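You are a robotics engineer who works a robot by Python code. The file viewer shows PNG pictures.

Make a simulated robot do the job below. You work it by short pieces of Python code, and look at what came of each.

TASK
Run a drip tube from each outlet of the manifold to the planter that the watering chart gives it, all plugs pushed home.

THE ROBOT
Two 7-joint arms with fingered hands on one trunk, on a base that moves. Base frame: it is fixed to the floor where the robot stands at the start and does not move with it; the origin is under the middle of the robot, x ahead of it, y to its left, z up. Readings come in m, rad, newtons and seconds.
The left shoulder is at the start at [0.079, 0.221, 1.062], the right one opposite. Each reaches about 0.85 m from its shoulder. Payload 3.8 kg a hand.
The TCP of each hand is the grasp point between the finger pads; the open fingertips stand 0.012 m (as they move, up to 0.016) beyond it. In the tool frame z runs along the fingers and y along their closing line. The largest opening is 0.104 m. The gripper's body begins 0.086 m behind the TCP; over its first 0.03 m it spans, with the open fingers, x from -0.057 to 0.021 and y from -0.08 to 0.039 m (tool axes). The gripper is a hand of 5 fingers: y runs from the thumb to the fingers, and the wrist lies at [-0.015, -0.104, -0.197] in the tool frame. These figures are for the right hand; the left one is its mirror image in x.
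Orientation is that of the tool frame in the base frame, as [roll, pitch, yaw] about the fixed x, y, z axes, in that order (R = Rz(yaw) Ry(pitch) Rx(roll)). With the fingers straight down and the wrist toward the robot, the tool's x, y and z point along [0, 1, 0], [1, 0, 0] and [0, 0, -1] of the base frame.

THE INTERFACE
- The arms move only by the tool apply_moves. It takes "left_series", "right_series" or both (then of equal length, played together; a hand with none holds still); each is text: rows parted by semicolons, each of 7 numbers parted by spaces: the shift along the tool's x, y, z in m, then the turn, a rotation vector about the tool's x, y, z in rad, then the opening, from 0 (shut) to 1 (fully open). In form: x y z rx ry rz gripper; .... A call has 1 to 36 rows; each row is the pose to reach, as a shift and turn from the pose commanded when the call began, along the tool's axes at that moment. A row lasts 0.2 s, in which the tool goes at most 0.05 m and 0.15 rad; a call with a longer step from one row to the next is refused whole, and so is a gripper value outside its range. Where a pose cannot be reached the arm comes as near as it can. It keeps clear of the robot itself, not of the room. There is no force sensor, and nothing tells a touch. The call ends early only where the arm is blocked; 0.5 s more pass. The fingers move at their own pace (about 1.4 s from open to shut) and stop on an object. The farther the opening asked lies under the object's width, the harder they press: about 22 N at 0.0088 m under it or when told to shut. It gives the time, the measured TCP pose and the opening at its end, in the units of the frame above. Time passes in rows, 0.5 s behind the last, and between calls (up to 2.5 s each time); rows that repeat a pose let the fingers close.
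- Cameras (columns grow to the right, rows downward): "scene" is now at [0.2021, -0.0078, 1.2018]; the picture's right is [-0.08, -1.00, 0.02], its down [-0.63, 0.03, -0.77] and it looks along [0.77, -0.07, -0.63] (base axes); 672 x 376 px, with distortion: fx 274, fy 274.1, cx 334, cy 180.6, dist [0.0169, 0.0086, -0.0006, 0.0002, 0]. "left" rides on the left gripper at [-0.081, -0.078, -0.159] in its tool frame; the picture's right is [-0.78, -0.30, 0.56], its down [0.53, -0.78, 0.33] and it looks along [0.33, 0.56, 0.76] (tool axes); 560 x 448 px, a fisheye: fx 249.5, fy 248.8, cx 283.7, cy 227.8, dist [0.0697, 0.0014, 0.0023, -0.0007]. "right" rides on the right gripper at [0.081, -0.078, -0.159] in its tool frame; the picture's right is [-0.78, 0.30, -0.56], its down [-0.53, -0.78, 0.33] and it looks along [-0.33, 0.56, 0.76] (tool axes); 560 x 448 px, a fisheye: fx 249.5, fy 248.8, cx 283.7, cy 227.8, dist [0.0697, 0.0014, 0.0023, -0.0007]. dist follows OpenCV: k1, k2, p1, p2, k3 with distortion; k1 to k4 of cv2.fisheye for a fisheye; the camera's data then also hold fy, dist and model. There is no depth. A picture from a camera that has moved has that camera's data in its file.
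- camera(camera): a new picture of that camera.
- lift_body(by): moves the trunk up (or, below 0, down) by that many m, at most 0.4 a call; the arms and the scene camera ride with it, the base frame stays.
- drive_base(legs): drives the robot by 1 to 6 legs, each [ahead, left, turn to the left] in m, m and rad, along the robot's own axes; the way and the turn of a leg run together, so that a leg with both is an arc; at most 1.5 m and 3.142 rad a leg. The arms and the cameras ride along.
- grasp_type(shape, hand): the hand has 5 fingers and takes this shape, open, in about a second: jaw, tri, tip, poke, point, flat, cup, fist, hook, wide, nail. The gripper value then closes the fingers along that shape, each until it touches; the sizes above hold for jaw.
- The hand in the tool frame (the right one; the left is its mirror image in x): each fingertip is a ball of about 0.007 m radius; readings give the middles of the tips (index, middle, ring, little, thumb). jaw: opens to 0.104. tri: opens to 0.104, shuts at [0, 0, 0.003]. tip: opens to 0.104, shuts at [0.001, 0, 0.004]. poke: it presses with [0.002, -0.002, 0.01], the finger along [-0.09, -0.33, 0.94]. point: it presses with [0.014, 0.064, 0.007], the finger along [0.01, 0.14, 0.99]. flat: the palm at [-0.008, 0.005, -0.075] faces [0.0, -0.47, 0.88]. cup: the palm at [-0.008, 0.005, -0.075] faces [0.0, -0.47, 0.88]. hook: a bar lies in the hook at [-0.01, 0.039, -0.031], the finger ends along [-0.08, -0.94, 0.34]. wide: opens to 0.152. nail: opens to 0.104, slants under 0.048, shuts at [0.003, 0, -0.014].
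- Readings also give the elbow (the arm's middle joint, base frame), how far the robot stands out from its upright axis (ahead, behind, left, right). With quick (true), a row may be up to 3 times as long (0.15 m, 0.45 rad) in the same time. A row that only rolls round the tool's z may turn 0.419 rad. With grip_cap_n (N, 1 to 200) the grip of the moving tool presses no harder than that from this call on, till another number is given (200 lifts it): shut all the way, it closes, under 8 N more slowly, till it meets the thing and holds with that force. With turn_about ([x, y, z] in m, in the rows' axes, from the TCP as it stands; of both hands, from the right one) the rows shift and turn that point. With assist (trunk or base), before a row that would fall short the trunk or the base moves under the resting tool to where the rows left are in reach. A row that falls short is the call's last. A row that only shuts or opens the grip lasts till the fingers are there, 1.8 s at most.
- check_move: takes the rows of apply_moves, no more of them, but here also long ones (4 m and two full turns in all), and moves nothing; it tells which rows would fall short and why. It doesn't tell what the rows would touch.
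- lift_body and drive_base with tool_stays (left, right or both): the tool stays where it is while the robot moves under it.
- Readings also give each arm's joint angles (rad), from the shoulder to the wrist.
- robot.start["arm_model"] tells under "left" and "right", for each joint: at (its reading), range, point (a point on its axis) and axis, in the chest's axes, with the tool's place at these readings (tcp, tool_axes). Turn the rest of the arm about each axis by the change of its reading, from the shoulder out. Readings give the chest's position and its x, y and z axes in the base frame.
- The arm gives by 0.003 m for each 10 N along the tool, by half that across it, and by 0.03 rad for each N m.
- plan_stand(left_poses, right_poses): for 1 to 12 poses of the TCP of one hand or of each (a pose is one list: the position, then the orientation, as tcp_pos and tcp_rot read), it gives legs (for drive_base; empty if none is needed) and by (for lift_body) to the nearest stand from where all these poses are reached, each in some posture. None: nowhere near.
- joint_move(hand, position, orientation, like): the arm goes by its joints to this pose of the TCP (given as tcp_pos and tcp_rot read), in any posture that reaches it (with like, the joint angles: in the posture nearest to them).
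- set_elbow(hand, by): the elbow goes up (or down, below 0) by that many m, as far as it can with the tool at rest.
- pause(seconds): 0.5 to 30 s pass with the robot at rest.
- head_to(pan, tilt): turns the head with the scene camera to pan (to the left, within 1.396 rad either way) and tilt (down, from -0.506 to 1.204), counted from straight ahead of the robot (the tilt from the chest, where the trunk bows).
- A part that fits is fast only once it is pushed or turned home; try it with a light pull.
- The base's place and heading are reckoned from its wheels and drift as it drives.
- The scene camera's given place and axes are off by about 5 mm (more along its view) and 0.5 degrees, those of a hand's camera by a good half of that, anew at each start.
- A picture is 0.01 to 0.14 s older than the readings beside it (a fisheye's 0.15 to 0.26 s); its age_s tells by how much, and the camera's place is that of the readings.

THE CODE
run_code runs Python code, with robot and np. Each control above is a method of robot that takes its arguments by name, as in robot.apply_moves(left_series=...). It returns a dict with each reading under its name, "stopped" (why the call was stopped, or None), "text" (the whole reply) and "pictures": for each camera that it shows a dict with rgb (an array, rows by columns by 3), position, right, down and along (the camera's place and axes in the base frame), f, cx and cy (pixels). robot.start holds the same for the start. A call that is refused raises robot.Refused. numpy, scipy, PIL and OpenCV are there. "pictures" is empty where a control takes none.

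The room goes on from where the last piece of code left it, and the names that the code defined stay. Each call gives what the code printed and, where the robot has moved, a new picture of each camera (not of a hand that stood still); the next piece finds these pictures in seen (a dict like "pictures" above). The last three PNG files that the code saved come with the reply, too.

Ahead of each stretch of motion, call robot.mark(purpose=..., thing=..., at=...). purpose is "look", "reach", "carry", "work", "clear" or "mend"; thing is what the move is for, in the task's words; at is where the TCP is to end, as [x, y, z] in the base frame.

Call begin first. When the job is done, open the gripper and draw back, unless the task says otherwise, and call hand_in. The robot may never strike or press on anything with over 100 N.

Request:
begin()

```text
The code runs in /workdir/runs/start0.
t: 0.0
left_tcp_pos: [0.5354, -0.0445, 1.1416]
left_tcp_rot: [3.141, 0.0, 1.571]
left_finger_gap: 0.1037
left_shape: jaw
left_fingertips: [[-0.0061, 0.0589, 0.0025], [0.0117, 0.0591, 0.0043], [0.028, 0.0595, 0.0001], [0.0433, 0.057, -0.0193], [-0.0001, -0.0585, 0.0015]]
left_joint angles: [2.0, 0.073, -0.93, 1.4, 0.953, -2.011, 1.03]
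left_elbow: [0.3653, 0.2152, 1.1318]
right_tcp_pos: [0.4166, -0.445, 1.1651]
right_tcp_rot: [3.141, -0.001, 1.571]
right_finger_gap: 0.1035
right_shape: jaw
right_fingertips: [[0.0063, 0.058, 0.0023], [-0.0113, 0.0584, 0.0044], [-0.0284, 0.0586, -0.0001], [-0.0435, 0.0572, -0.0192], [-0.0004, -0.0588, 0.0014]]
right_joint angles: [1.613, 1.346, -0.312, 1.73, 1.459, -2.011, 0.248]
right_elbow: [0.1559, -0.5043, 1.0742]
trunk travel left (down, up): [-0.15, 0.306]
robot x, y, heading: [-0.0031, 0.0019, -0.001]
stands out: [0.612, 0.316, 0.292, 0.569]
chest position: [0.041, -0.0001, 1.0714]
chest axes: [[0.97, 0.0, -0.243], [0.0, 1.0, 0.0001], [0.243, -0.0001, 0.97]]
head pan, tilt: [-0.08, 0.442]
at 0 s; pictures: scene, right, left
```

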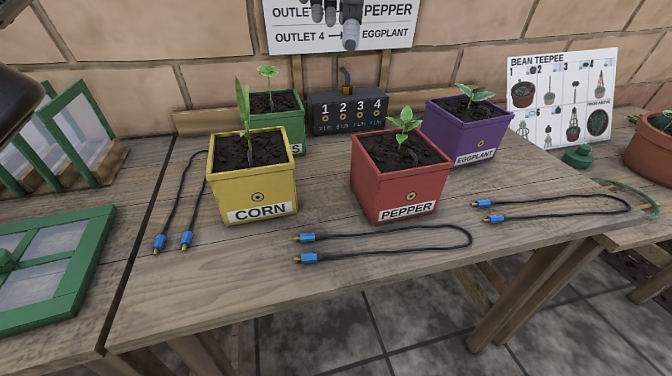

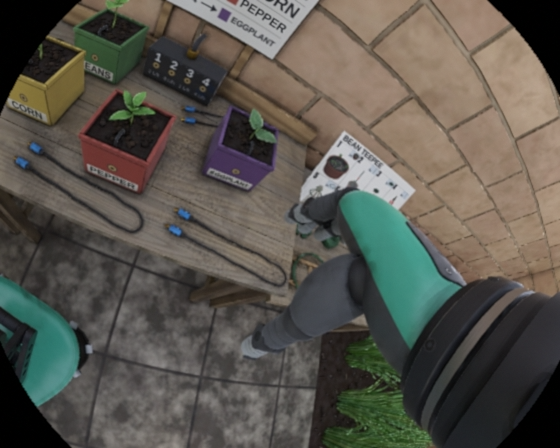

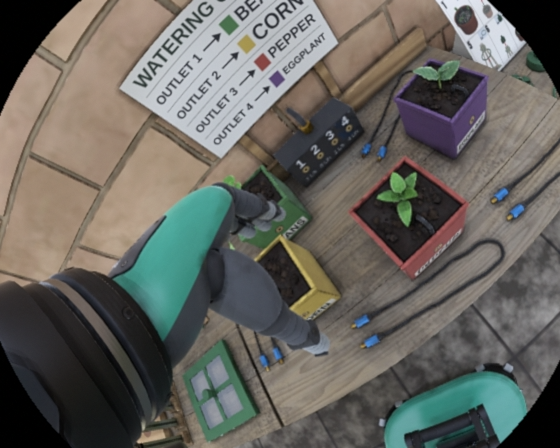

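```python
import numpy as np, cv2, json
from PIL import Image
S=robot.start
print(S.keys())
for k,v in S.items():
    if k not in('pictures','text'): print(k,v)
for c,p in S['pictures'].items():
    print(c,{k:(v if k!='rgb' else v.shape) for k,v in p.items()})
def save(img,name,box=None,s=3):
    im=Image.fromarray(img)
    if box: im=im.crop(box)
    im=im.resize((im.width*s,im.height*s),Image.LANCZOS); im.save(name)
P=S['pictures']
save(P['scene']['rgb'],'a.png',(130,0,660,290),3)
save(P['left']['rgb'],'b.png',(120,0,560,380),3)
save(P['right']['rgb'],'c.png',(0,0,340,300),4)
```

```text
dict_keys(['stopped', 'text', 't', 'left_tcp_pos', 'left_tcp_rot', 'left_finger_gap', 'left_shape', 'left_fingertips', 'left_joint angles', 'left_elbow', 'right_tcp_pos', 'right_tcp_rot', 'right_finger_gap', 'right_shape', 'right_fingertips', 'right_joint angles', 'right_elbow', 'trunk travel left (down, up)', 'robot x, y, heading', 'stands out', 'chest position', 'chest axes', 'head pan, tilt', 'pictures', 'arm_model'])
stopped None
t 0.0
left_tcp_pos [0.5354, -0.0445, 1.1416]
left_tcp_rot [3.141, 0.0, 1.571]
left_finger_gap 0.1037
left_shape jaw
left_fingertips [[-0.0061, 0.0589, 0.0025], [0.0117, 0.0591, 0.0043], [0.028, 0.0595, 0.0001], [0.0433, 0.057, -0.0193], [-0.0001, -0.0585, 0.0015]]
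left_joint angles [2.0, 0.073, -0.93, 1.4, 0.953, -2.011, 1.03]
left_elbow [0.3653, 0.2152, 1.1318]
right_tcp_pos [0.4166, -0.445, 1.1651]
right_tcp_rot [3.141, -0.001, 1.571]
right_finger_gap 0.1035
right_shape jaw
right_fingertips [[0.0063, 0.058, 0.0023], [-0.0113, 0.0584, 0.0044], [-0.0284, 0.0586, -0.0001], [-0.0435, 0.0572, -0.0192], [-0.0004, -0.0588, 0.0014]]
right_joint angles [1.613, 1.346, -0.312, 1.73, 1.459, -2.011, 0.248]
right_elbow [0.1559, -0.5043, 1.0742]
trunk travel left (down, up) [-0.15, 0.306]
robot x, y, heading [-0.0031, 0.0019, -0.001]
stands out [0.612, 0.316, 0.292, 0.569]
chest position [0.041, -0.0001, 1.0714]
chest axes [[0.97, 0.0, -0.243], [0.0, 1.0, 0.0001], [0.243, -0.0001, 0.97]]
head pan, tilt [-0.08, 0.442]
arm_model {'left': {'at': [1.99945, 0.07365, -0.93096, 1.40028, 0.95278, -2.0101, 1.02992], 'range': [[-1.15192, 2.96706], [-0.40143, 2.56563], [-2.56563, 2.56563], [0.03491, 2.51327], [-2.86234, 2.86234], [-2.00713, 2.00713], [-3.00197, 3.00197]], 'point': [[0.0396, 0.1522, 0.0002], [0.0396, 0.2212, 0.0002], [0.1191, 0.2277, 0.0365], [0.2987, 0.2191, 0.1381], [0.3221, 0.1438, 0.2134], [0.3137, -0.0292, 0.3539], [0.3565, -0.0292, 0.3193]], 'axis': [[0.0, -1.0, 0.0001], [-0.416, 0.0001, 0.9094], [-0.9069, -0.0737, -0.4148], [0.3737, -0.5955, -0.7112], [0.038, 0.7759, -0.6297], [-0.5388, -0.5148, -0.6668], [-0.7778, 0.0, 0.6285]], 'slides': [False, False, False, False, False, False, False], 'tcp': [0.4629, -0.0442, 0.1879], 'tool_axes': [[0.0, 1.0, 0.0], [0.97, 0.0, 0.243], [0.243, 0.0, -0.97]]}, 'right': {'at': [1.61216, 1.34617, -0.31189, 1.7298, 1.45892, -2.0101, 0.24766], 'range': [[-1.15192, 2.96706], [-0.40143, 2.56563], [-2.56563, 2.56563], [0.03491, 2.51327], [-2.86234, 2.86234], [-2.00713, 2.00713], [-3.00197, 3.00197]], 'point':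 [[0.0396, -0.1519, 0.0002], [0.0396, -0.221, 0.0002], [0.0591, -0.3064, 0.001], [0.1123, -0.5036, 0.0315], [0.1431, -0.5085, 0.1359], [0.1924, -0.459, 0.3478], [0.2351, -0.459, 0.3132]], 'axis': [[0.0, -1.0, 0.0001], [0.0417, -0.0001, -0.9991], [0.2225, -0.9749, 0.0094], [-0.9398, -0.2119, 0.2679], [0.2207, 0.2219, 0.9498], [0.1542, -0.9695, 0.1907], [0.7778, 0.0001, -0.6285]], 'slides': [False, False, False, False, False, False, False], 'tcp': [0.3416, -0.444, 0.1818], 'tool_axes': [[-0.0001, 1.0, -0.0001], [0.97, 0.0002, 0.2429], [0.2429, -0.0001, -0.97]]}}
scene {'position': array([ 0.2021, -0.0078,  1.2018]), 'right': array([-0.0775, -0.9968,  0.0193]), 'down': array([-0.633 ,  0.0343, -0.7734]), 'along': array([ 0.7702, -0.0722, -0.6336]), 'f': 274.0, 'cx': 334.0, 'cy': 180.6, 'fy': 274.1, 'dist': array([ 0.0169,  0.0086, -0.0006,  0.0002,  0.    ]), 'model': 'radial', 'age_s': 0.034, 'rgb': (376, 672, 3)}
right {'position': array([ 0.3383, -0.364 ,  1.3237]), 'right': array([ 0.2966, -0.7755,  0.5574]), 'down': array([-0.7759, -0.536 , -0.3328]), 'along': array([ 0.5568, -0.3338, -0.7606]), 'f': 249.5, 'cx': 283.7, 'cy': 227.8, 'fy': 248.8, 'dist': array([ 0.0697,  0.0014,  0.0023, -0.0007]), 'model': 'fisheye', 'age_s': 0.177, 'rgb': (448, 560, 3)}
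left {'position': array([ 0.458 , -0.127 ,  1.2995]), 'right': array([-0.2952, -0.7766, -0.5566]), 'down': array([-0.7769,  0.5342, -0.3333]), 'along': array([ 0.5561,  0.3341, -0.761 ]), 'f': 249.5, 'cx': 283.7, 'cy': 227.8, 'fy': 248.8, 'dist': array([ 0.0697,  0.0014,  0.0023, -0.0007]), 'model': 'fisheye', 'age_s': 0.224, 'rgb': (448, 560, 3)}
at 0 s; pictures: a.png, b.png, c.png
```

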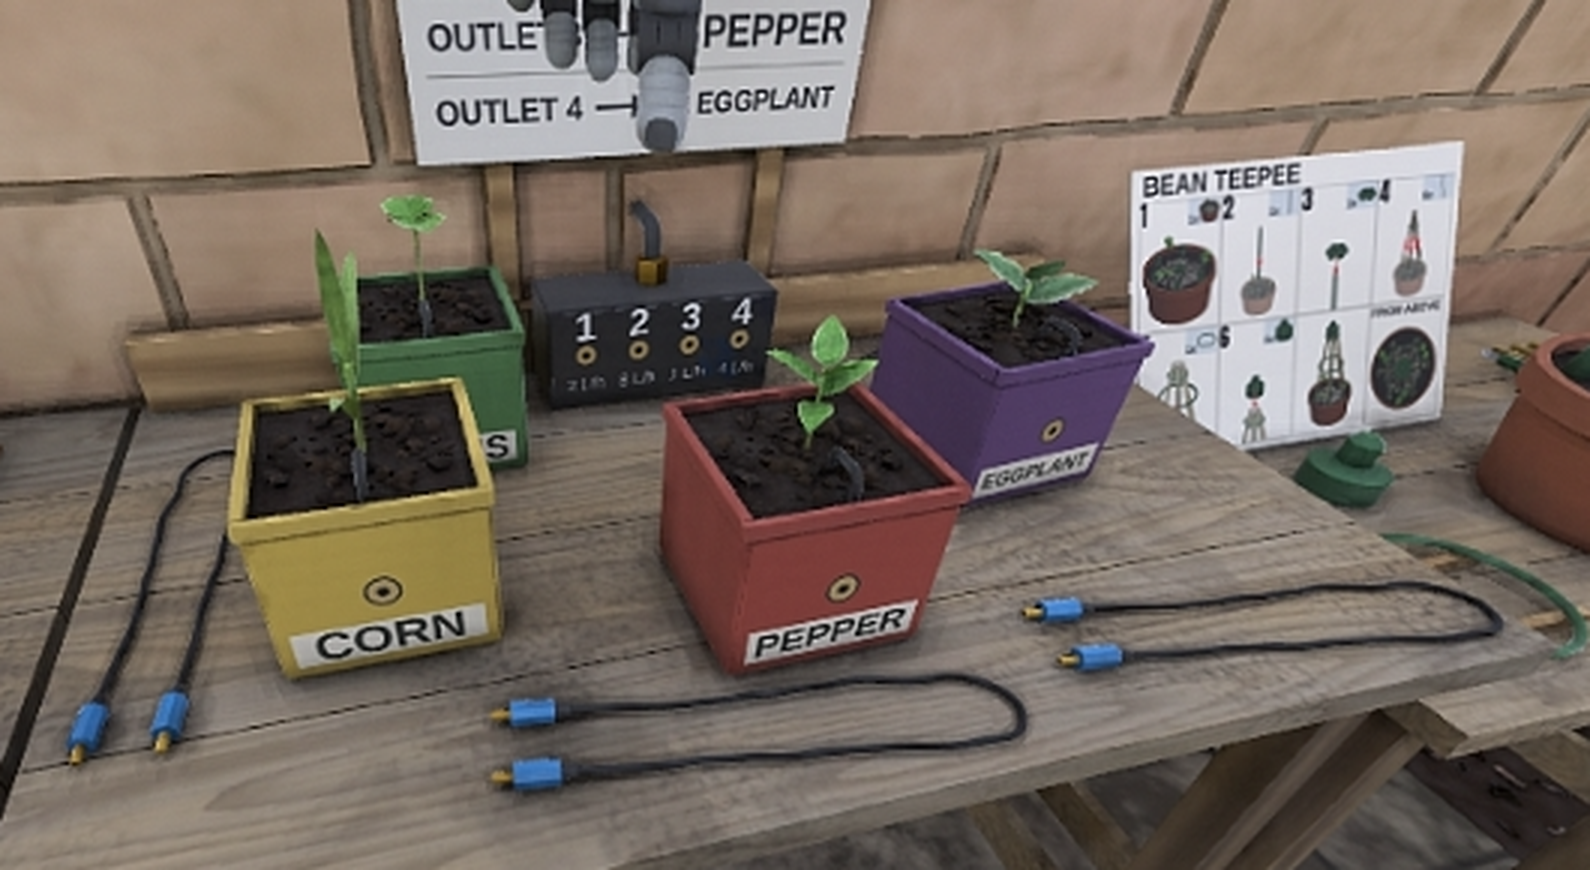

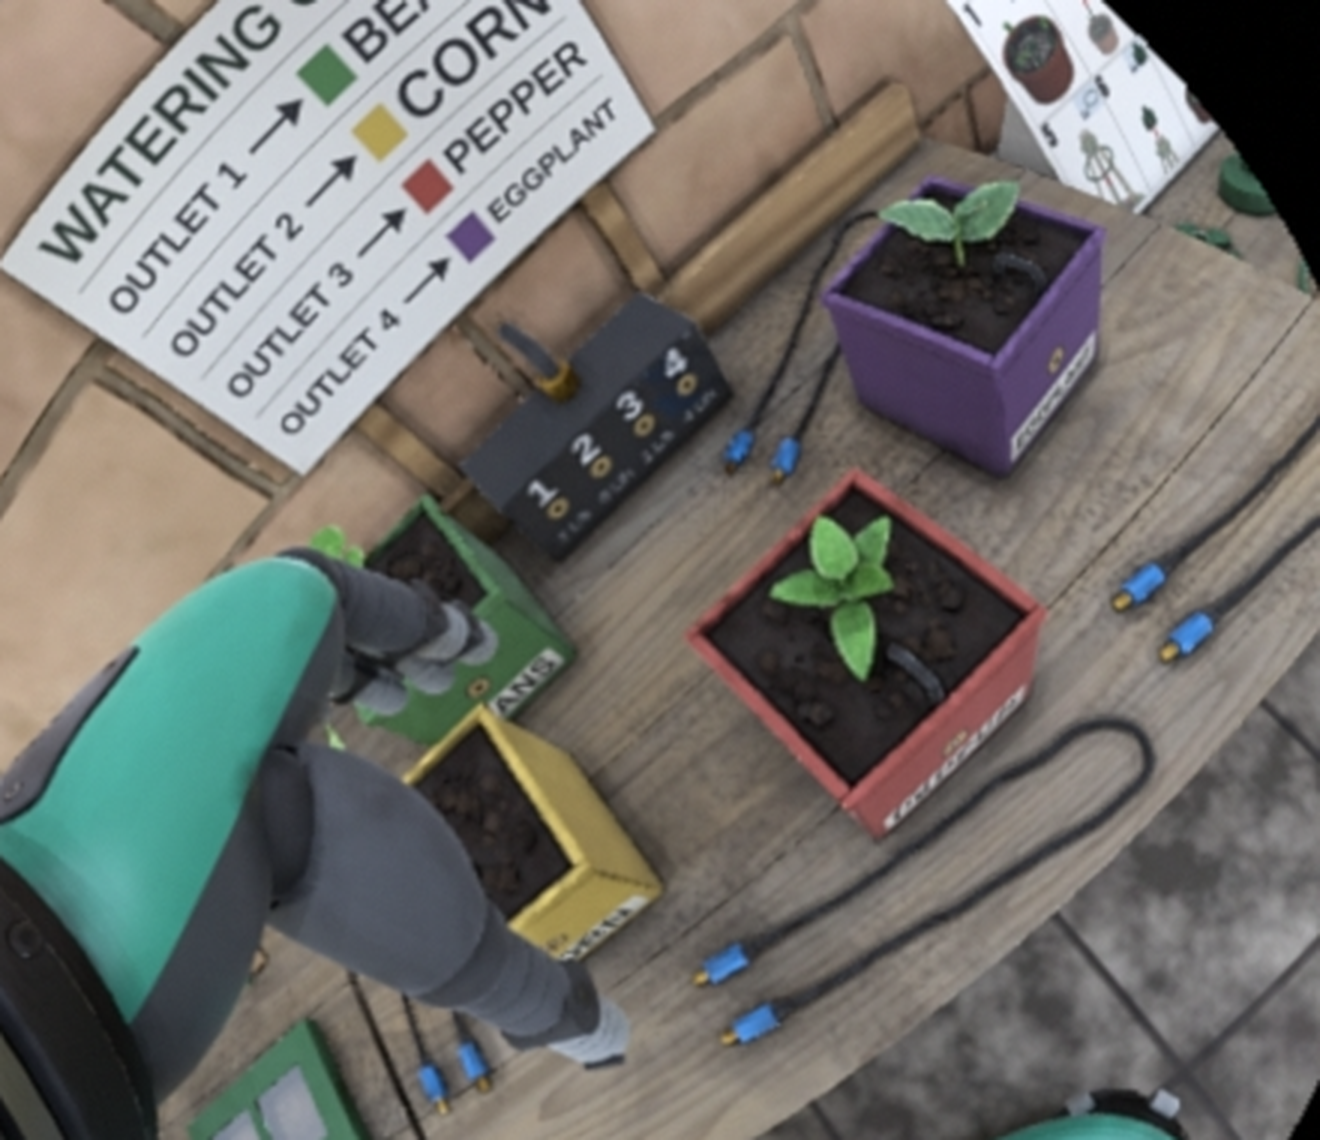

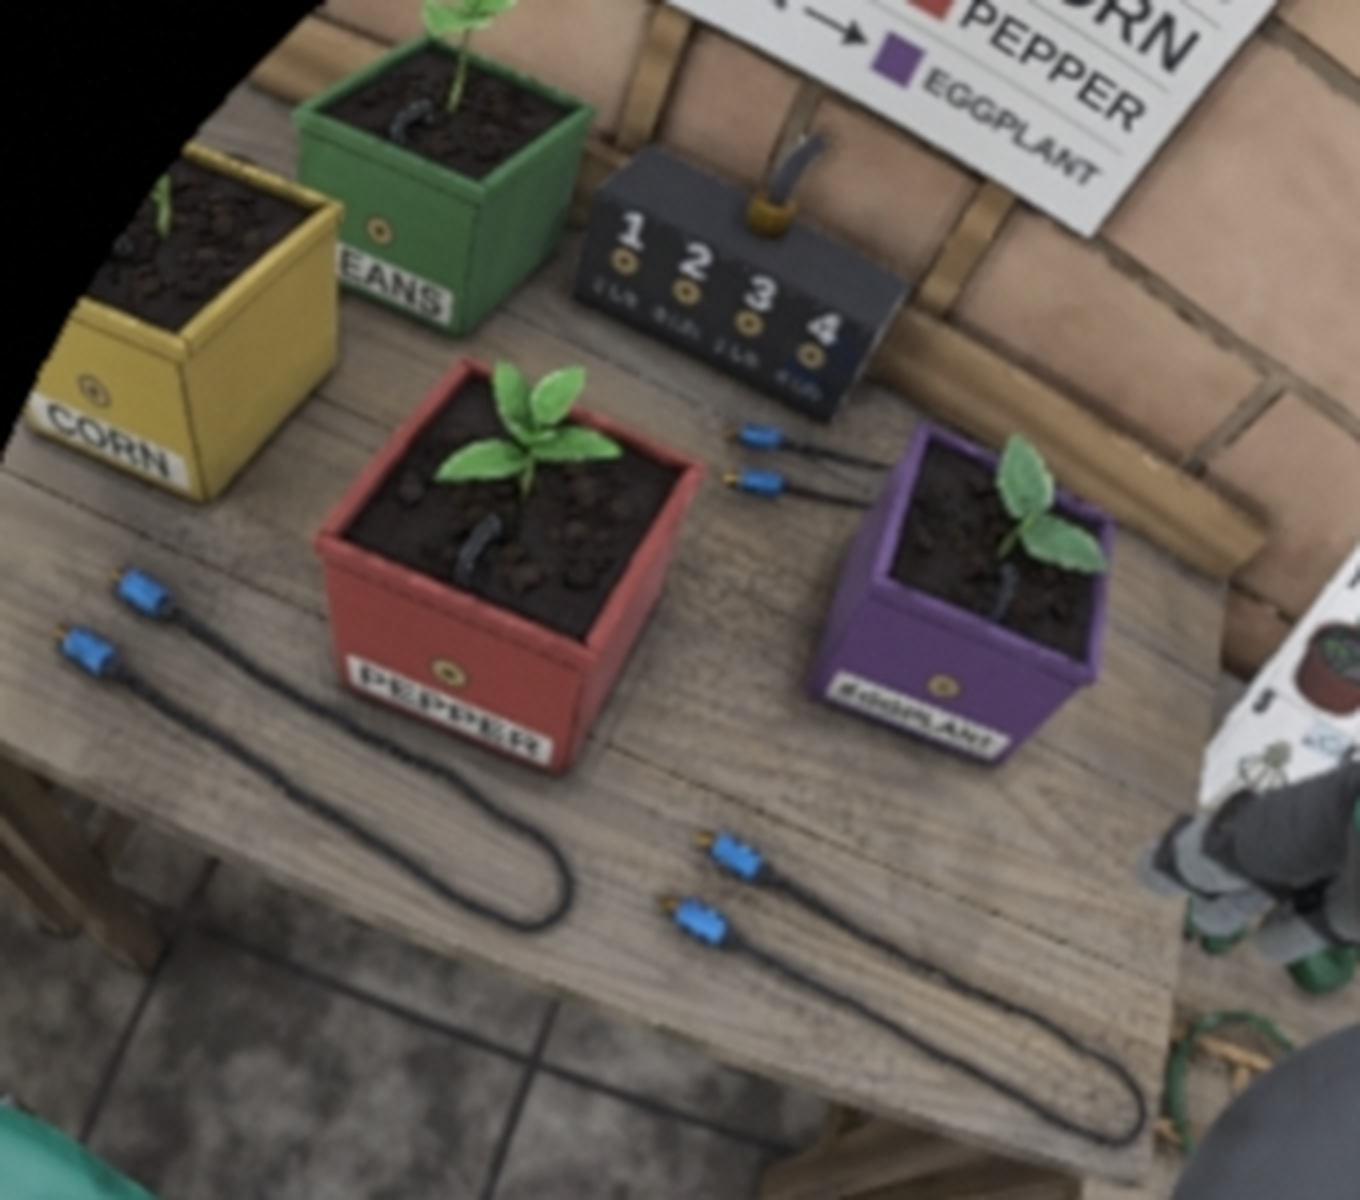

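```python
from scipy.spatial.transform import Rotation as Rot
from scipy.optimize import least_squares
np.set_printoptions(precision=4,suppress=True,linewidth=160)
def Kof(p): return np.array([[p['f'],0,p['cx']],[0,p.get('fy',p['f']),p['cy']],[0,0,1.]])
def Rof(p):
    M=np.array([p['right'],p['down'],p['along']]).T
    u,s,vt=np.linalg.svd(M); return u@vt
def ray(p,uv):
    uv=np.array(uv,float).reshape(1,1,2)
    if p['model']=='fisheye': n=cv2.fisheye.undistortPoints(uv,Kof(p),np.array(p['dist'],float))[0,0]
    else: n=cv2.undistortPoints(uv,Kof(p),np.array(p['dist'],float))[0,0]
    d=Rof(p)@np.array([n[0],n[1],1]); return np.array(p['position']),d/np.linalg.norm(d)
def proj(p,X):
    X=np.atleast_2d(np.array(X,float)); c=(X-p['position'])@Rof(p)
    if p['model']=='fisheye':
        r=np.hypot(c[:,0],c[:,1]); th=np.arctan2(r,c[:,2]); k=p['dist']
        td=th*(1+k[0]*th**2+k[1]*th**4+k[2]*th**6+k[3]*th**8); s=td/np.maximum(r,1e-12)
        o=np.c_[p['f']*c[:,0]*s+p['cx'],p['fy']*c[:,1]*s+p['cy']]
    else:
        o=cv2.projectPoints(c.reshape(-1,1,3),np.zeros(3),np.zeros(3),Kof(p),np.array(p['dist'],float))[0].reshape(-1,2)
    return o if len(o)>1 else o[0]
def tri(obs):
    A=np.zeros((3,3));b=np.zeros(3)
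    for p,uv in obs:
        o,d=ray(p,uv);M=np.eye(3)-np.outer(d,d);A+=M;b+=M@o
    X=np.linalg.solve(A,b)
    return X,[np.round(proj(p,X)-uv,1) for p,uv in obs]
def onz(p,uv,z):
    o,d=ray(p,uv); return o+d*(z-o[2])/d[2]
sc=lambda x,y:(P['scene'],(130+(x+.5)/3-.5,(y+.5)/3-.5))
lf=lambda x,y:(P['left'],(120+(x+.5)/3-.5,(y+.5)/3-.5))
rt=lambda x,y:(P['right'],((x+.5)/4-.5,(y+.5)/4-.5))
pts={'o1':[sc(586,356),lf(557,509),rt(624,261)],'o2':[sc(638,350),lf(600,467),rt(686,292)],'o3':[sc(689,345),lf(644,425),rt(749,323)],'o4':[sc(738,339),lf(686,384),rt(811,356)],
'beans':[lf(479,688),rt(379,230)],'corn':[sc(382,590),lf(557,942),rt(94,391)],'pepper':[sc(842,587),lf(955,742),rt(448,672)],'egg':[sc(1051,430),lf(1056,359),rt(943,686)],
'A1':[sc(88,728),lf(432,1083)],'A2':[sc(169,713),lf(470,1060)],
'B1':[sc(532,712),lf(726,963),rt(143,592)],'B2':[sc(537,774),lf(755,1023),rt(88,651)],
'B1t':[sc(492,716),lf(698,978)],'B2t':[sc(492,777),lf(725,1040)],
'C1':[sc(1060,609),lf(1143,583),rt(735,855)],'C2':[sc(1097,656),lf(1189,633),rt(700,922)],
'C1t':[sc(1023,612),lf(1116,605),rt(698,836)],'C2t':[sc(1059,660),lf(1163,656),rt(660,902)],
'D1':[lf(739,446),rt(761,436)],'D2':[lf(786,455),rt(761,483)],'D2t':[lf(776,481),rt(725,479)],
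'pepFL':[sc(745,528),lf(846,803),rt(320,540)],'pepFR':[sc(970,490),lf(1044,611),rt(591,655)],'pepBL':[sc(665,403),lf(690,635),rt(468,360)],'pepBR':[lf(856,471),rt(702,467)],
'pepFLb':[sc(733,675),lf(878,838)],'pepFRb':[sc(915,636),rt(565,770)],
'cornFR':[sc(493,490),lf(579,872),rt(184,342)],'cornBR':[sc(461,379),lf(482,706),rt(342,205)],'cornFRb':[sc(501,640),lf(661,888),rt(207,502)],
'beanFR':[sc(524,331),lf(502,597),rt(482,192)],'beanBR':[sc(497,266),lf(427,496),rt(594,108)],'beanFRb':[sc(526,464),lf(574,655),rt(463,335)],
'eggFL':[sc(1003,375),lf(997,360),rt(876,579)],'eggFR':[sc(1153,342),lf(1103,231),rt(1096,676)],'eggBL':[sc(888,301),lf(824,294),rt(922,425)],
'manTL':[sc(545,313),lf(513,517),rt(594,194)],'manTR':[sc(776,292),lf(690,322),rt(872,320)],'manBR':[lf(733,393),rt(828,420)],'manBL':[sc(551,409),lf(556,560),rt(574,297)],
'chartBR':[sc(848,141),lf(655,130),rt(1090,237)],'chartBL':[sc(419,164),lf(304,474)],
'pepTop':[sc(830,318),lf(821,517),rt(580,368)],'valve':[sc(652,268),lf(558,382),rt(771,215)]}
W={}
for k,o in pts.items():
    W[k],e=tri(o); print(k,W[k],e)
```

```text
o1 [ 0.8856 -0.0431  0.8603] [array([ 0. , -0.2]), array([0.1, 0.9]), array([ 0.6, -0.2])]
o2 [ 0.8949 -0.0914  0.8606] [array([ 0. , -0.2]), array([0.2, 0.9]), array([ 0.6, -0.2])]
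o3 [ 0.9044 -0.14    0.8606] [array([-0. , -0.4]), array([0.1, 0.9]), array([0.5, 0. ])]
o4 [ 0.9143 -0.188   0.8607] [array([-0.1, -0.3]), array([0.2, 0.9]), array([ 0.6, -0.2])]
beans [0.7702 0.0712 0.8742] [array([0.2, 1. ]), array([ 0.8, -0.5])]
corn [0.5741 0.0923 0.863 ] [array([1.9, 0.9]), array([-2. ,  2.2]), array([ 1.7, -0.5])]
pepper [ 0.5617 -0.1832  0.8647] [array([0.2, 0. ]), array([-0.1,  1.5]), array([ 1.1, -0.6])]
egg [ 0.7295 -0.3968  0.868 ] [array([-0.7, -0.5]), array([0.7, 0.9]), array([ 0.6, -0. ])]
A1 [0.5308 0.2655 0.8031] [array([1.3, 0.5]), array([-0.9,  0.1])]
A2 [0.5367 0.2215 0.8059] [array([1.2, 0.5]), array([-0.9,  0.1])]
B1 [0.5233 0.0073 0.807 ] [array([0.8, 0.2]), array([-0.8,  1.7]), array([ 1.4, -0.5])]
B2 [0.4799 0.0051 0.8059] [array([0.5, 0.3]), array([-0.4,  1.6]), array([ 1.3, -0.6])]
B1t [0.5265 0.0307 0.8001] [array([1.3, 0.6]), array([-1.3,  0.2])]
B2t [0.4811 0.0291 0.8029] [array([1.3, 0.5]), array([-1.2,  0.1])]
C1 [ 0.5906 -0.3529  0.8117] [array([-1.2, -0.9]), array([0.8, 1.3]), array([0.8, 0.2])]
C2 [ 0.5478 -0.3564  0.8093] [array([-1.4, -0.6]), array([1.1, 1.3]), array([ 0.9, -0.2])]
C1t [ 0.5905 -0.3293  0.8087] [array([-0.4, -0.4]), array([0.4, 1.3]), array([ 0.9, -0.3])]
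C2t [ 0.5464 -0.3325  0.8077] [array([-0.5, -0.3]), array([0.5, 1.5]), array([ 1.1, -0.5])]
D1 [ 0.8652 -0.1938  0.8174] [array([0.2, 0.7]), array([ 0.5, -0.4])]
D2 [ 0.8315 -0.2181  0.8147] [array([0.3, 1. ]), array([ 0.7, -0.6])]
D2t [ 0.8161 -0.1986  0.8144] [array([0.4, 1.1]), array([ 0.8, -0.6])]
pepFL [ 0.551  -0.1146  0.921 ] [array([0.6, 0.5]), array([-0.4,  1.3]), array([ 1. , -0.9])]
pepFR [ 0.5773 -0.2504  0.9253] [array([-0.6, -0.7]), array([0.4, 1.3]), array([0.8, 0.2])]
pepBL [ 0.6797 -0.0874  0.9259] [array([1.1, 0.8]), array([-1. ,  1.1]), array([ 0.7, -0.8])]
pepBR [ 0.7068 -0.222   0.9277] [array([0.3, 0.9]), array([ 0.6, -0.5])]
pepFLb [ 0.5517 -0.1199  0.8005] [array([-0.3, -0.1]), array([ 0.3, -0. ])]
pepFRb [ 0.5767 -0.2479  0.8057] [array([-0.7, -1. ]), array([-0.1,  1.1])]
cornFR [0.5898 0.0267 0.9248] [array([-0.6,  0.1]), array([ 1. , -0.3]), array([-0.2, -0.6])]
cornBR [0.7194 0.0508 0.9267] [array([0.5, 0.2]), array([-0.6,  1. ]), array([ 0.7, -0.2])]
cornFRb [0.5907 0.0288 0.8017] [array([ 0.3, -0.2]), array([-0.5,  1.7]), array([ 1.3, -0.2])]
beanFR [0.7853 0.0071 0.9297] [array([0.8, 0.6]), array([-0.8,  0.2]), array([ 0. , -0.2])]
beanBR [0.9161 0.0316 0.9313] [array([ 0.5, -0.1]), array([-0.6,  1.1]), array([ 0.7, -0. ])]
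beanFRb [0.7949 0.0132 0.8059] [array([ 0.1, -0.3]), array([-0.2,  0.7]), array([0.5, 0.2])]
eggFL [ 0.7137 -0.3323  0.9265] [array([-0.4, -0.9]), array([0.4, 2. ]), array([1.1, 0.1])]
eggFR [ 0.7489 -0.4609  0.9296] [array([-1.4,  0. ]), array([ 1.2, -0.3]), array([ 0.1, -0. ])]
eggBL [ 0.8394 -0.2921  0.9277] [array([ 0.2, -0.2]), array([-0.,  1.]), array([ 0.6, -0.2])]
manTL [ 0.8718 -0.013   0.9035] [array([2.3, 1.3]), array([-2.7,  0.3]), array([-0.1,  0. ])]
manTR [ 0.9163 -0.2159  0.9094] [array([-0.7, -1.8]), array([0.3, 0.9]), array([0.3, 1.4])]
manBR [ 0.9147 -0.2193  0.8209] [array([0.2, 0.5]), array([ 0.4, -0.3])]
manBL [ 0.8879 -0.0097  0.8054] [array([-0.1, -0.3]), array([0.3, 1.3]), array([ 0.9, -0.3])]
chartBR [ 1.0146 -0.2915  1.0078] [array([-0.8, -0.3]), array([ 0.9, -0.4]), array([-0.1,  0.2])]
chartBL [0.9526 0.0927 1.003 ] [array([0.5, 0.5]), array([-0.7,  0.1])]
pepTop [ 0.648  -0.1753  0.9997] [array([0.7, 0. ]), array([-0.5,  1.9]), array([ 1.1, -0.6])]
valve [ 0.9455 -0.1068  0.917 ] [array([-0.1, -0.1]), array([0.4, 0.4]), array([ 0.3, -0.2])]
at 0 s; pictures: none, as the robot has not moved
```

```python
d=W['o1']-W['o4']; TH=np.arctan2(d[1],d[0])-np.pi/2; print(TH)
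def T(X): X=np.array(X); return Rot.from_euler('z',-TH).apply(X)
def B(X): return Rot.from_euler('z',TH).apply(np.array(X,float))
for k in W: print(k,T(W[k]))
def ortho(p,z,u=(0.25,1.05),v=(-0.9,0.35),res=0.001,name=None,grid=0.1):
    us=np.arange(u[1],u[0],-res); vs=np.arange(v[1],v[0],-res)
    V,U=np.meshgrid(vs,us); X=B(np.c_[U.ravel(),V.ravel(),np.full(U.size,z)])
    m=proj(p,X).reshape(U.shape+(2,)).astype(np.float32)
    im=cv2.remap(p['rgb'],m[...,0],m[...,1],cv2.INTER_CUBIC)
    for a in np.arange(np.ceil(u[0]/grid)*grid,u[1],grid):
        r=int(round((u[1]-a)/res)); cv2.line(im,(0,r),(12,r),(255,255,0),1); cv2.putText(im,'%.2f'%a,(14,r+4),0,0.4,(255,255,0))
        for b in np.arange(np.ceil(v[0]/grid)*grid,v[1],grid):
            c=int(round((v[1]-b)/res)); cv2.drawMarker(im,(c,r),(255,255,0),cv2.MARKER_CROSS,7,1)
    for b in np.arange(np.ceil(v[0]/grid)*grid,v[1],grid):
        c=int(round((v[1]-b)/res)); cv2.putText(im,'%.2f'%b,(c-15,12),0,0.4,(255,255,0))
    if name: Image.fromarray(im).save(name)
    return im
ortho(P['scene'],0.803,name='a.png'); ortho(P['left'],0.803,name='b.png')
save(P['scene']['rgb'],'c.png',(140,220,340,275),8)
```

```text
0.19490096737901563
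o1 [ 0.8605 -0.2138  0.8603]
o2 [ 0.8603 -0.263   0.8606]
o3 [ 0.8602 -0.3125  0.8606]
o4 [ 0.8605 -0.3615  0.8607]
beans [ 0.7694 -0.0793  0.8742]
corn [ 0.5812 -0.0206  0.863 ]
pepper [ 0.5156 -0.2885  0.8647]
egg [ 0.6388 -0.5305  0.868 ]
A1 [0.5722 0.1577 0.8031]
A2 [0.5694 0.1133 0.8059]
B1 [ 0.5148 -0.0942  0.807 ]
B2 [ 0.4718 -0.0879  0.8059]
B1t [ 0.5225 -0.0718  0.8001]
B2t [ 0.4776 -0.0646  0.8029]
C1 [ 0.5111 -0.4606  0.8117]
C2 [ 0.4684 -0.4557  0.8093]
C1t [ 0.5155 -0.4374  0.8087]
C2t [ 0.4717 -0.432   0.8077]
D1 [ 0.8113 -0.3577  0.8174]
D2 [ 0.7736 -0.375   0.8147]
D2t [ 0.7622 -0.3529  0.8144]
pepFL [ 0.5184 -0.2192  0.921 ]
pepFR [ 0.5179 -0.3575  0.9253]
pepBL [ 0.6499 -0.2173  0.9259]
pepBR [ 0.6504 -0.3547  0.9277]
pepFLb [ 0.518  -0.2245  0.8005]
pepFRb [ 0.5177 -0.3549  0.8057]
cornFR [ 0.5838 -0.088   0.9248]
cornBR [ 0.7156 -0.0894  0.9267]
cornFRb [ 0.5851 -0.0861  0.8017]
beanFR [ 0.7718 -0.1451  0.9297]
beanBR [ 0.9049 -0.1464  0.9313]
beanFRb [ 0.7824 -0.141   0.8059]
eggFL [ 0.6358 -0.4642  0.9265]
eggFR [ 0.6454 -0.5972  0.9296]
eggBL [ 0.7669 -0.4492  0.9277]
manTL [ 0.8528 -0.1816  0.9035]
manTR [ 0.8572 -0.3892  0.9094]
manBR [ 0.855  -0.3923  0.8209]
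manBL [ 0.8692 -0.1815  0.8054]
chartBR [ 0.939  -0.4825  1.0078]
chartBL [ 0.9525 -0.0935  1.003 ]
pepTop [ 0.6018 -0.2975  0.9997]
valve [ 0.9069 -0.2879  0.917 ]
at 0 s; pictures: a.png, b.png, c.png
```

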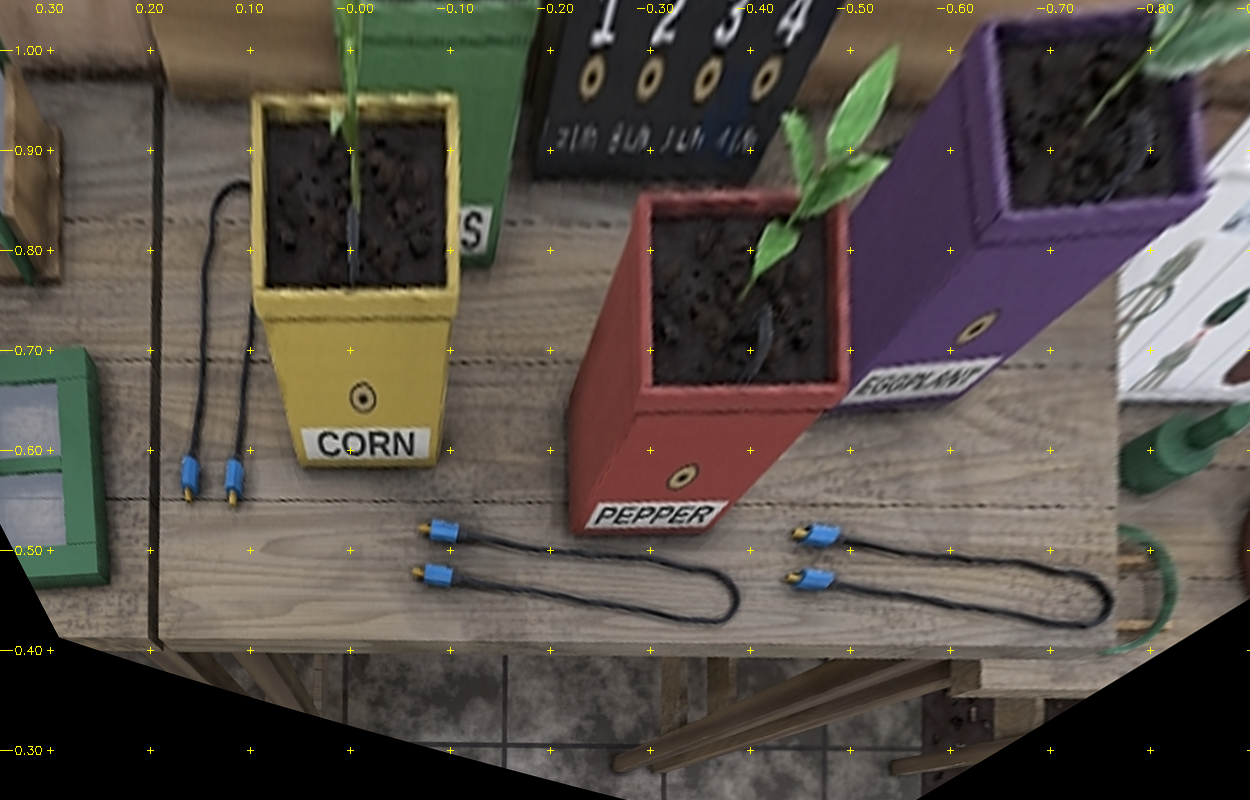

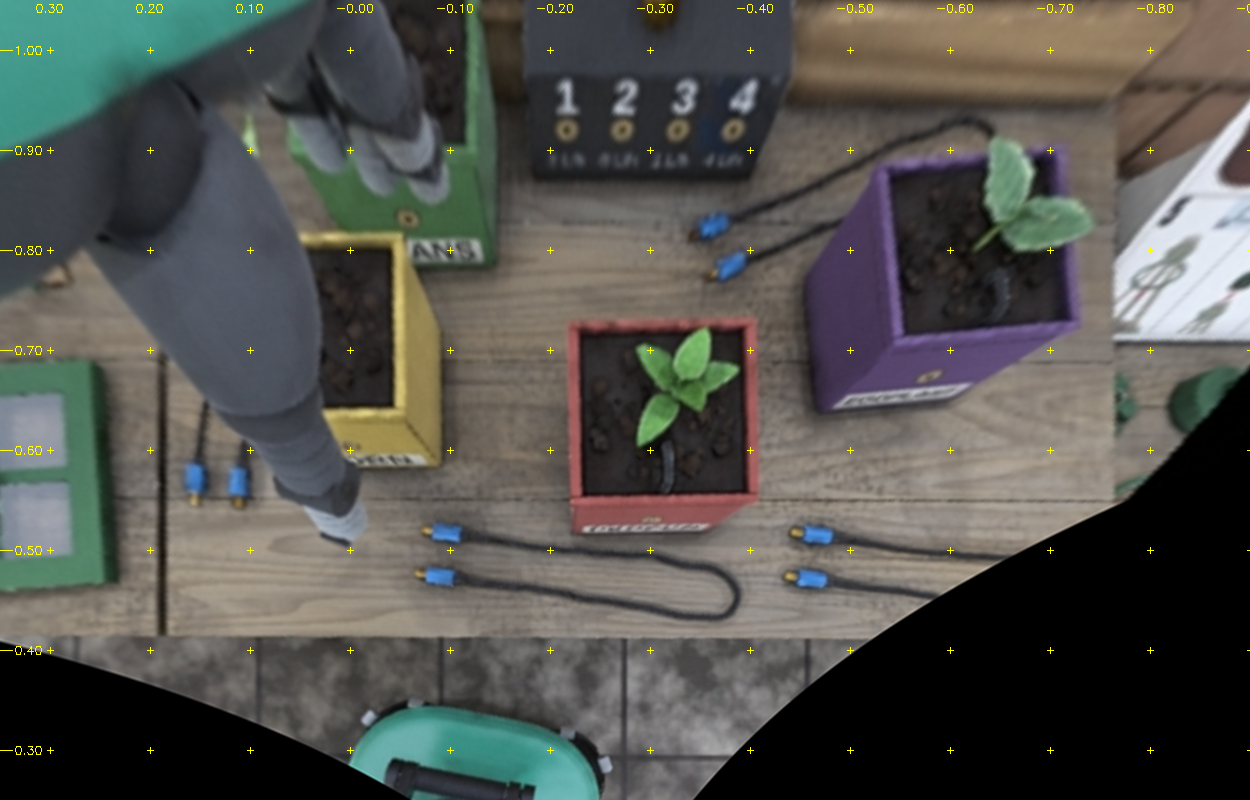

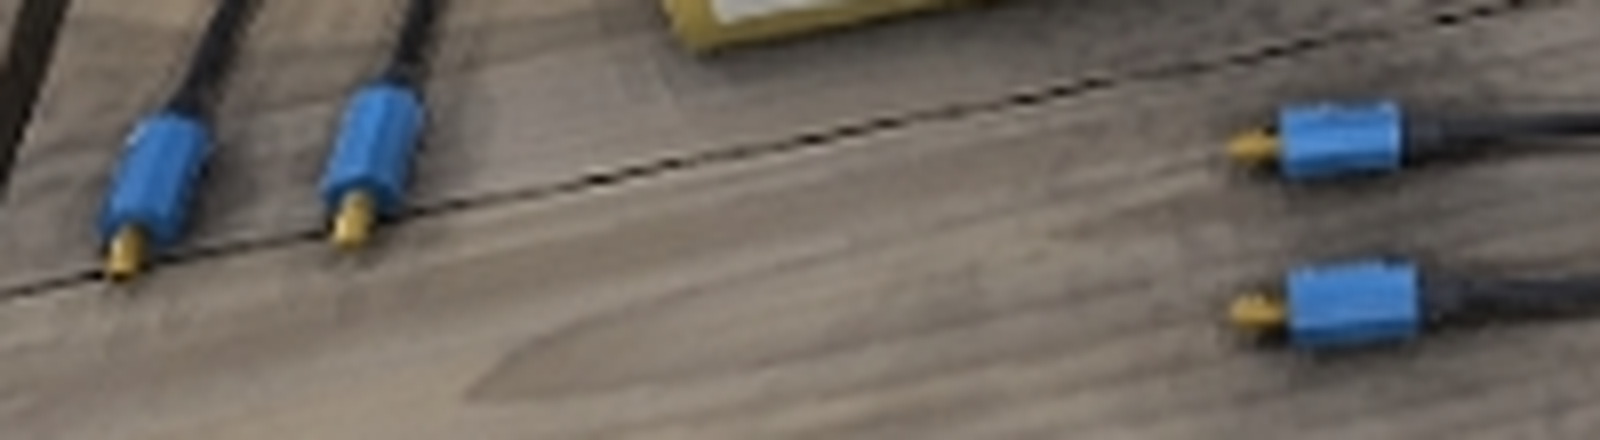

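```python
AM=S['arm_model']
def rodr(a,q):
    K=np.array([[0,-a[2],a[1]],[a[2],0,-a[0]],[-a[1],a[0],0]]); return np.eye(3)+np.sin(q)*K+(1-np.cos(q))*K@K
AMn={h:dict(at=np.array(m['at']),rng=np.array(m['range']),pt=np.array(m['point']),ax=np.array([np.array(a)/np.linalg.norm(a) for a in m['axis']]),tcp=np.array(m['tcp']),R=Rot.from_matrix(np.array(m['tool_axes']).T).as_matrix()) for h,m in AM.items()}
def fk(h,q,full=False):
    m=AMn[h];R=np.eye(3);t=np.zeros(3);pts=[];axs=[]
    for i in range(7):
        pts.append(R@m['pt'][i]+t);axs.append(R@m['ax'][i])
        Ri=rodr(m['ax'][i],q[i]-m['at'][i]); t=t+R@(m['pt'][i]-Ri@m['pt'][i]); R=R@Ri
    if full: return R@m['tcp']+t,R@m['R'],np.array(pts),np.array(axs)
    return R@m['tcp']+t,R@m['R']
def ik(h,p,R,q0,it=60,mid=0.0):
    m=AMn[h];q=np.array(q0,float);lo,hi=m['rng'].T
    for k in range(it):
        pp,RR,pts,axs=fk(h,q,True)
        e=np.r_[p-pp,0.3*Rot.from_matrix(R@RR.T).as_rotvec()]
        J=np.r_[np.cross(axs,pp-pts).T,0.3*axs.T]
        Ji=J.T@np.linalg.inv(J@J.T+1e-4*np.eye(6))
        dq=Ji@e
        if mid and k<it-8:
            z=(q-(lo+hi)/2)/((hi-lo)/2); dq+=(np.eye(7)-Ji@J)@(-mid*z**5)
        n=np.abs(dq).max()
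        if n>0.4: dq*=0.4/n
        q=np.clip(q+dq,lo,hi)
        if not mid and np.linalg.norm(e)<1e-4: break
    return q,np.linalg.norm(e)
def Rz(a): return Rot.from_euler('z',a).as_matrix()
def Ry(a): return Rot.from_euler('y',a).as_matrix()
def Rx(a): return Rot.from_euler('x',a).as_matrix()
def Rgrip(h,yaw,tilt,roll=0.):
    # plug axis heading yaw, hand leaning back by tilt, rolled about the plug axis (positive: leaning to the right)
    R0=np.array([[1,0,0],[0,-1,0],[0,0,-1.]]) if h=='right' else np.array([[-1,0,0],[0,1,0],[0,0,-1.]])
    return Rz(yaw)@Rx(roll)@Ry(-tilt)@R0
rad=np.radians
print(Rgrip('right',0,rad(25)))
ops={'B1':('right',[0.515,-0.094,0.812],82,0),'B2':('right',[0.472,-0.088,0.812],82,0),'C1':('right',[0.511,-0.46,0.812],82,0),'C2':('right',[0.468,-0.456,0.812],82,0),
'D1':('right',[0.82,-0.358,0.812],117,0),'D2':('right',[0.78,-0.375,0.812],117,0),'o1':('right',[0.85,-0.214,0.86],0,0),'o3':('right',[0.85,-0.313,0.86],0,0),'o4':('right',[0.85,-0.362,0.86],0,0),
'beans':('right',[0.76,-0.078,0.865],0,45),'pep':('right',[0.475,-0.289,0.865],0,0),'egg':('right',[0.60,-0.531,0.865],5,0),
'A1':('left',[0.572,0.158,0.812],180,0),'A2':('left',[0.57,0.113,0.812],180,0),'corn':('left',[0.545,-0.02,0.865],0,0),'o2':('left',[0.85,-0.263,0.86],0,0)}
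def evalstand(u0,v0,hd,dz,pitch=0.245,tilt=25,keys=None):
    Rc=Rz(hd)@Ry(pitch);pc=np.array([u0,v0,0])+Rz(hd)@np.array([0.044,0,1.0714+dz]);out={}
    for k,(h,p,yaw,roll) in ops.items():
        if keys and k not in keys: continue
        R=Rgrip(h,rad(yaw),rad(tilt),rad(roll));best=None
        for q0 in ([0.8,0.8,0,1.4,0,0,0],[0.8,0.8,0,1.4,1.4,-1.2,0]):
            q,e=ik(h,Rc.T@(np.array(p)-pc),Rc.T@R,q0,50,0.3)
            lo,hi=AMn[h]['rng'].T;mg=np.minimum(q-lo,hi-q).min()-100*e
            if best is None or mg>best[0]: best=(mg,q)
        pp,RR,pts,axs=fk(h,best[1],True)
        out[k]=(round(best[0],2),np.round(best[1],2),np.round(Rc@pts[3]+pc,2),np.round(Rc@pts[5]+pc,2))
    return out
for st in [(0.10,-0.15,0,0.1),(0.14,-0.12,0,0.2)]:
    print(st)
    for k,v in evalstand(*st).items(): print(k,v)
def pose(p,R): return list(map(float,p))+list(map(float,Rot.from_matrix(R).as_euler('xyz')))
rp=[pose(B(p),Rgrip(h,rad(y)+TH,rad(25),rad(r))) for k,(h,p,y,r) in ops.items() if h=='right']
lp=[pose(B(p),Rgrip(h,rad(y)+TH,rad(25),rad(r))) for k,(h,p,y,r) in ops.items() if h=='left']
print(robot.plan_stand(right_poses=rp)['text']); print(robot.plan_stand(left_poses=lp)['text'])
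```

```text
[[ 0.9063  0.      0.4226]
 [ 0.     -1.      0.    ]
 [ 0.4226  0.     -0.9063]]
(0.1, -0.15, 0, 0.1)
B1 (np.float64(0.33), array([ 0.21,  0.2 , -0.79,  2.18, -0.21, -1.33,  1.11]), array([ 0.19, -0.41,  0.87]), array([ 0.4 , -0.18,  0.98]))
B2 (np.float64(0.25), array([ 0.07,  0.18, -0.84,  2.26, -0.35, -1.32,  1.1 ]), array([ 0.15, -0.4 ,  0.87]), array([ 0.36, -0.17,  0.98]))
C1 (np.float64(0.27), array([-0.35,  0.53,  0.45,  2.24,  0.96, -1.05,  0.26]), array([ 0.07, -0.53,  0.94]), array([ 0.39, -0.54,  0.98]))
C2 (np.float64(0.17), array([-0.45,  0.35,  0.54,  2.35,  0.97, -1.11,  0.13]), array([ 0.03, -0.49,  0.94]), array([ 0.35, -0.54,  0.98]))
D1 (np.float64(-0.13), array([ 1.4 ,  0.25, -0.44,  0.24,  1.27, -1.13, -0.71]), array([ 0.46, -0.43,  1.07]), array([ 0.77, -0.49,  0.99]))
D2 (np.float64(0.78), array([ 1.12,  0.47, -0.51,  0.82,  1.35, -1.17, -0.47]), array([ 0.4 , -0.49,  1.01]), array([ 0.73, -0.51,  0.98]))
o1 (np.float64(-1.92), array([ 1.36, -0.29, -0.58,  0.46, -0.37, -1.56,  2.24]), array([ 0.44, -0.27,  1.06]), array([ 0.73, -0.12,  1.03]))
o3 (np.float64(0.3), array([ 1.29, -0.1 , -0.54,  0.64, -0.34, -1.54,  2.11]), array([ 0.45, -0.33,  1.04]), array([ 0.75, -0.21,  1.03]))
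o4 (np.float64(0.37), array([ 1.21, -0.03, -0.42,  0.78, -0.41, -1.53,  2.  ]), array([ 0.44, -0.35,  1.02]), array([ 0.75, -0.26,  1.03]))
beans (np.float64(0.27), array([ 1.05, -0.13, -0.62,  1.18,  0.23, -1.58,  2.5 ]), array([ 0.41, -0.31,  0.98]), array([ 0.66, -0.13,  1.06]))
pep (np.float64(0.14), array([-0.16, -0.26, -0.64,  2.34, -1.27, -1.79,  1.71]), array([ 0.1 , -0.28,  0.9 ]), array([ 0.38, -0.18,  1.04]))
egg (np.float64(0.34), array([ 0.24,  0.14,  0.15,  2.18, -0.42, -1.64,  1.37]), array([ 0.21, -0.42,  0.87]), array([ 0.49, -0.44,  1.04]))
A1 (np.float64(0.35), array([ 1.18,  0.93, -1.09,  1.16,  1.96, -1.66, -1.29]), array([0.35, 0.29, 1.06]), array([0.67, 0.26, 0.98]))
A2 (np.float64(0.4), array([ 1.15,  0.9 , -1.07,  1.26,  1.94, -1.6 , -1.18]), array([0.35, 0.28, 1.05]), array([0.67, 0.22, 0.98]))
corn (np.float64(0.12), array([ 0.12, -0.28, -0.53,  2.13, -1.14, -1.85,  1.7 ]), array([ 0.17, -0.02,  0.88]), array([ 0.45, -0.12,  1.04]))
o2 (np.float64(-22.7), array([ 1.3 , -0.33, -0.59,  0.52, -0.46, -1.76,  2.39]), array([ 0.43, -0.04,  1.05]), array([ 0.71, -0.21,  1.02]))
(0.14, -0.12, 0, 0.2)
B1 (np.float64(0.44), array([-0.02,  0.31, -0.75,  2.07, -0.32, -0.98,  1.18]), array([ 0.17, -0.41,  0.98]), array([ 0.4 , -0.18,  0.98]))
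B2 (np.float64(0.38), array([-0.14,  0.33, -0.79,  2.14, -0.44, -0.97,  1.23]), array([ 0.14, -0.41,  0.99]), array([ 0.36, -0.17,  0.98]))
C1 (np.float64(0.5), array([-0.42,  0.37,  0.44,  2.01,  1.06, -0.89, -0.12]), array([ 0.08, -0.46,  1.03]), array([ 0.39, -0.54,  0.98]))
C2 (np.float64(0.42), array([-0.51,  0.23,  0.53,  2.09,  1.09, -0.93, -0.25]), array([ 0.05, -0.42,  1.04]), array([ 0.35, -0.54,  0.98]))
D1 (np.float64(-1.57), array([ 1.29,  0.26, -0.56,  0.11,  1.52, -1.03, -0.96]), array([ 0.48, -0.4 ,  1.14]), array([ 0.76, -0.48,  0.99]))
D2 (np.float64(0.66), array([ 0.96,  0.43, -0.36,  0.7 ,  1.33, -1.1 , -0.71]), array([ 0.42, -0.45,  1.08]), array([ 0.73, -0.51,  0.98]))
o1 (np.float64(0.08), array([ 1.3 , -0.31, -0.62,  0.22, -0.38, -1.33,  2.39]), array([ 0.47, -0.23,  1.15]), array([ 0.75, -0.11,  1.03]))
o3 (np.float64(0.34), array([ 1.01, -0.06, -0.42,  0.81, -0.52, -1.43,  2.13]), array([ 0.44, -0.31,  1.07]), array([ 0.75, -0.21,  1.03]))
o4 (np.float64(0.4), array([ 0.95, -0.  , -0.31,  0.9 , -0.54, -1.4 ,  2.03]), array([ 0.43, -0.33,  1.06]), array([ 0.75, -0.26,  1.03]))
beans (np.float64(0.29), array([ 0.74, -0.11, -0.53,  1.3 ,  0.05, -1.44,  2.41]), array([ 0.38, -0.29,  1.02]), array([ 0.66, -0.13,  1.06]))
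pep (np.float64(0.23), array([-0.38, -0.07, -0.53,  2.28, -1.1 , -1.58,  2.  ]), array([ 0.07, -0.31,  1.01]), array([ 0.38, -0.18,  1.04]))
egg (np.float64(0.43), array([-0.04,  0.2 ,  0.2 ,  2.08, -0.33, -1.34,  1.55]), array([ 0.17, -0.41,  0.98]), array([ 0.49, -0.44,  1.04]))
A1 (np.float64(0.48), array([ 0.89,  0.84, -0.94,  1.17,  1.81, -1.53, -1.35]), array([0.36, 0.3 , 1.1 ]), array([0.67, 0.26, 0.98]))
A2 (np.float64(0.53), array([ 0.87,  0.8 , -0.94,  1.26,  1.77, -1.48, -1.24]), array([0.37, 0.29, 1.09]), array([0.67, 0.22, 0.98]))
corn (np.float64(0.2), array([-0.06, -0.2 , -0.6 ,  1.98, -1.11, -1.71,  2.02]), array([0.16, 0.03, 0.98]), array([ 0.45, -0.12,  1.04]))
o2 (np.float64(-25.82), array([ 1.36, -0.4 , -0.45,  0.03, -0.59, -1.54,  2.65]), array([ 0.47, -0.02,  1.17]), array([ 0.74, -0.15,  1.02]))
legs: [[0.225, -0.225, 0.0], [0.0, 0.0, 1.571]]
by: 0.2
legs: [[0.15, -0.075, 0.0], [0.0, 0.0, -1.047]]
by: 0.2
at 0 s; pictures: scene
```

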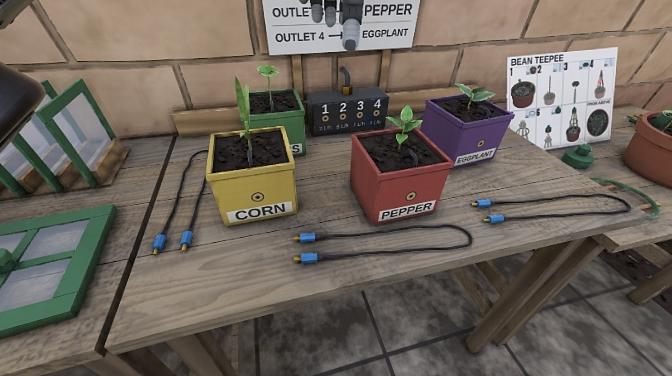

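```python
save(P['left']['rgb'],'a.png',(340,330,560,448),6)
save(P['right']['rgb'],'b.png',(0,180,260,448),5)
for z in (0.0,):
    ortho(P['right'],z,u=(-0.3,0.9),v=(-0.9,0.6),res=0.0015,name='c.png')
```

```text
at 0 s; pictures: a.png, b.png, c.png
```

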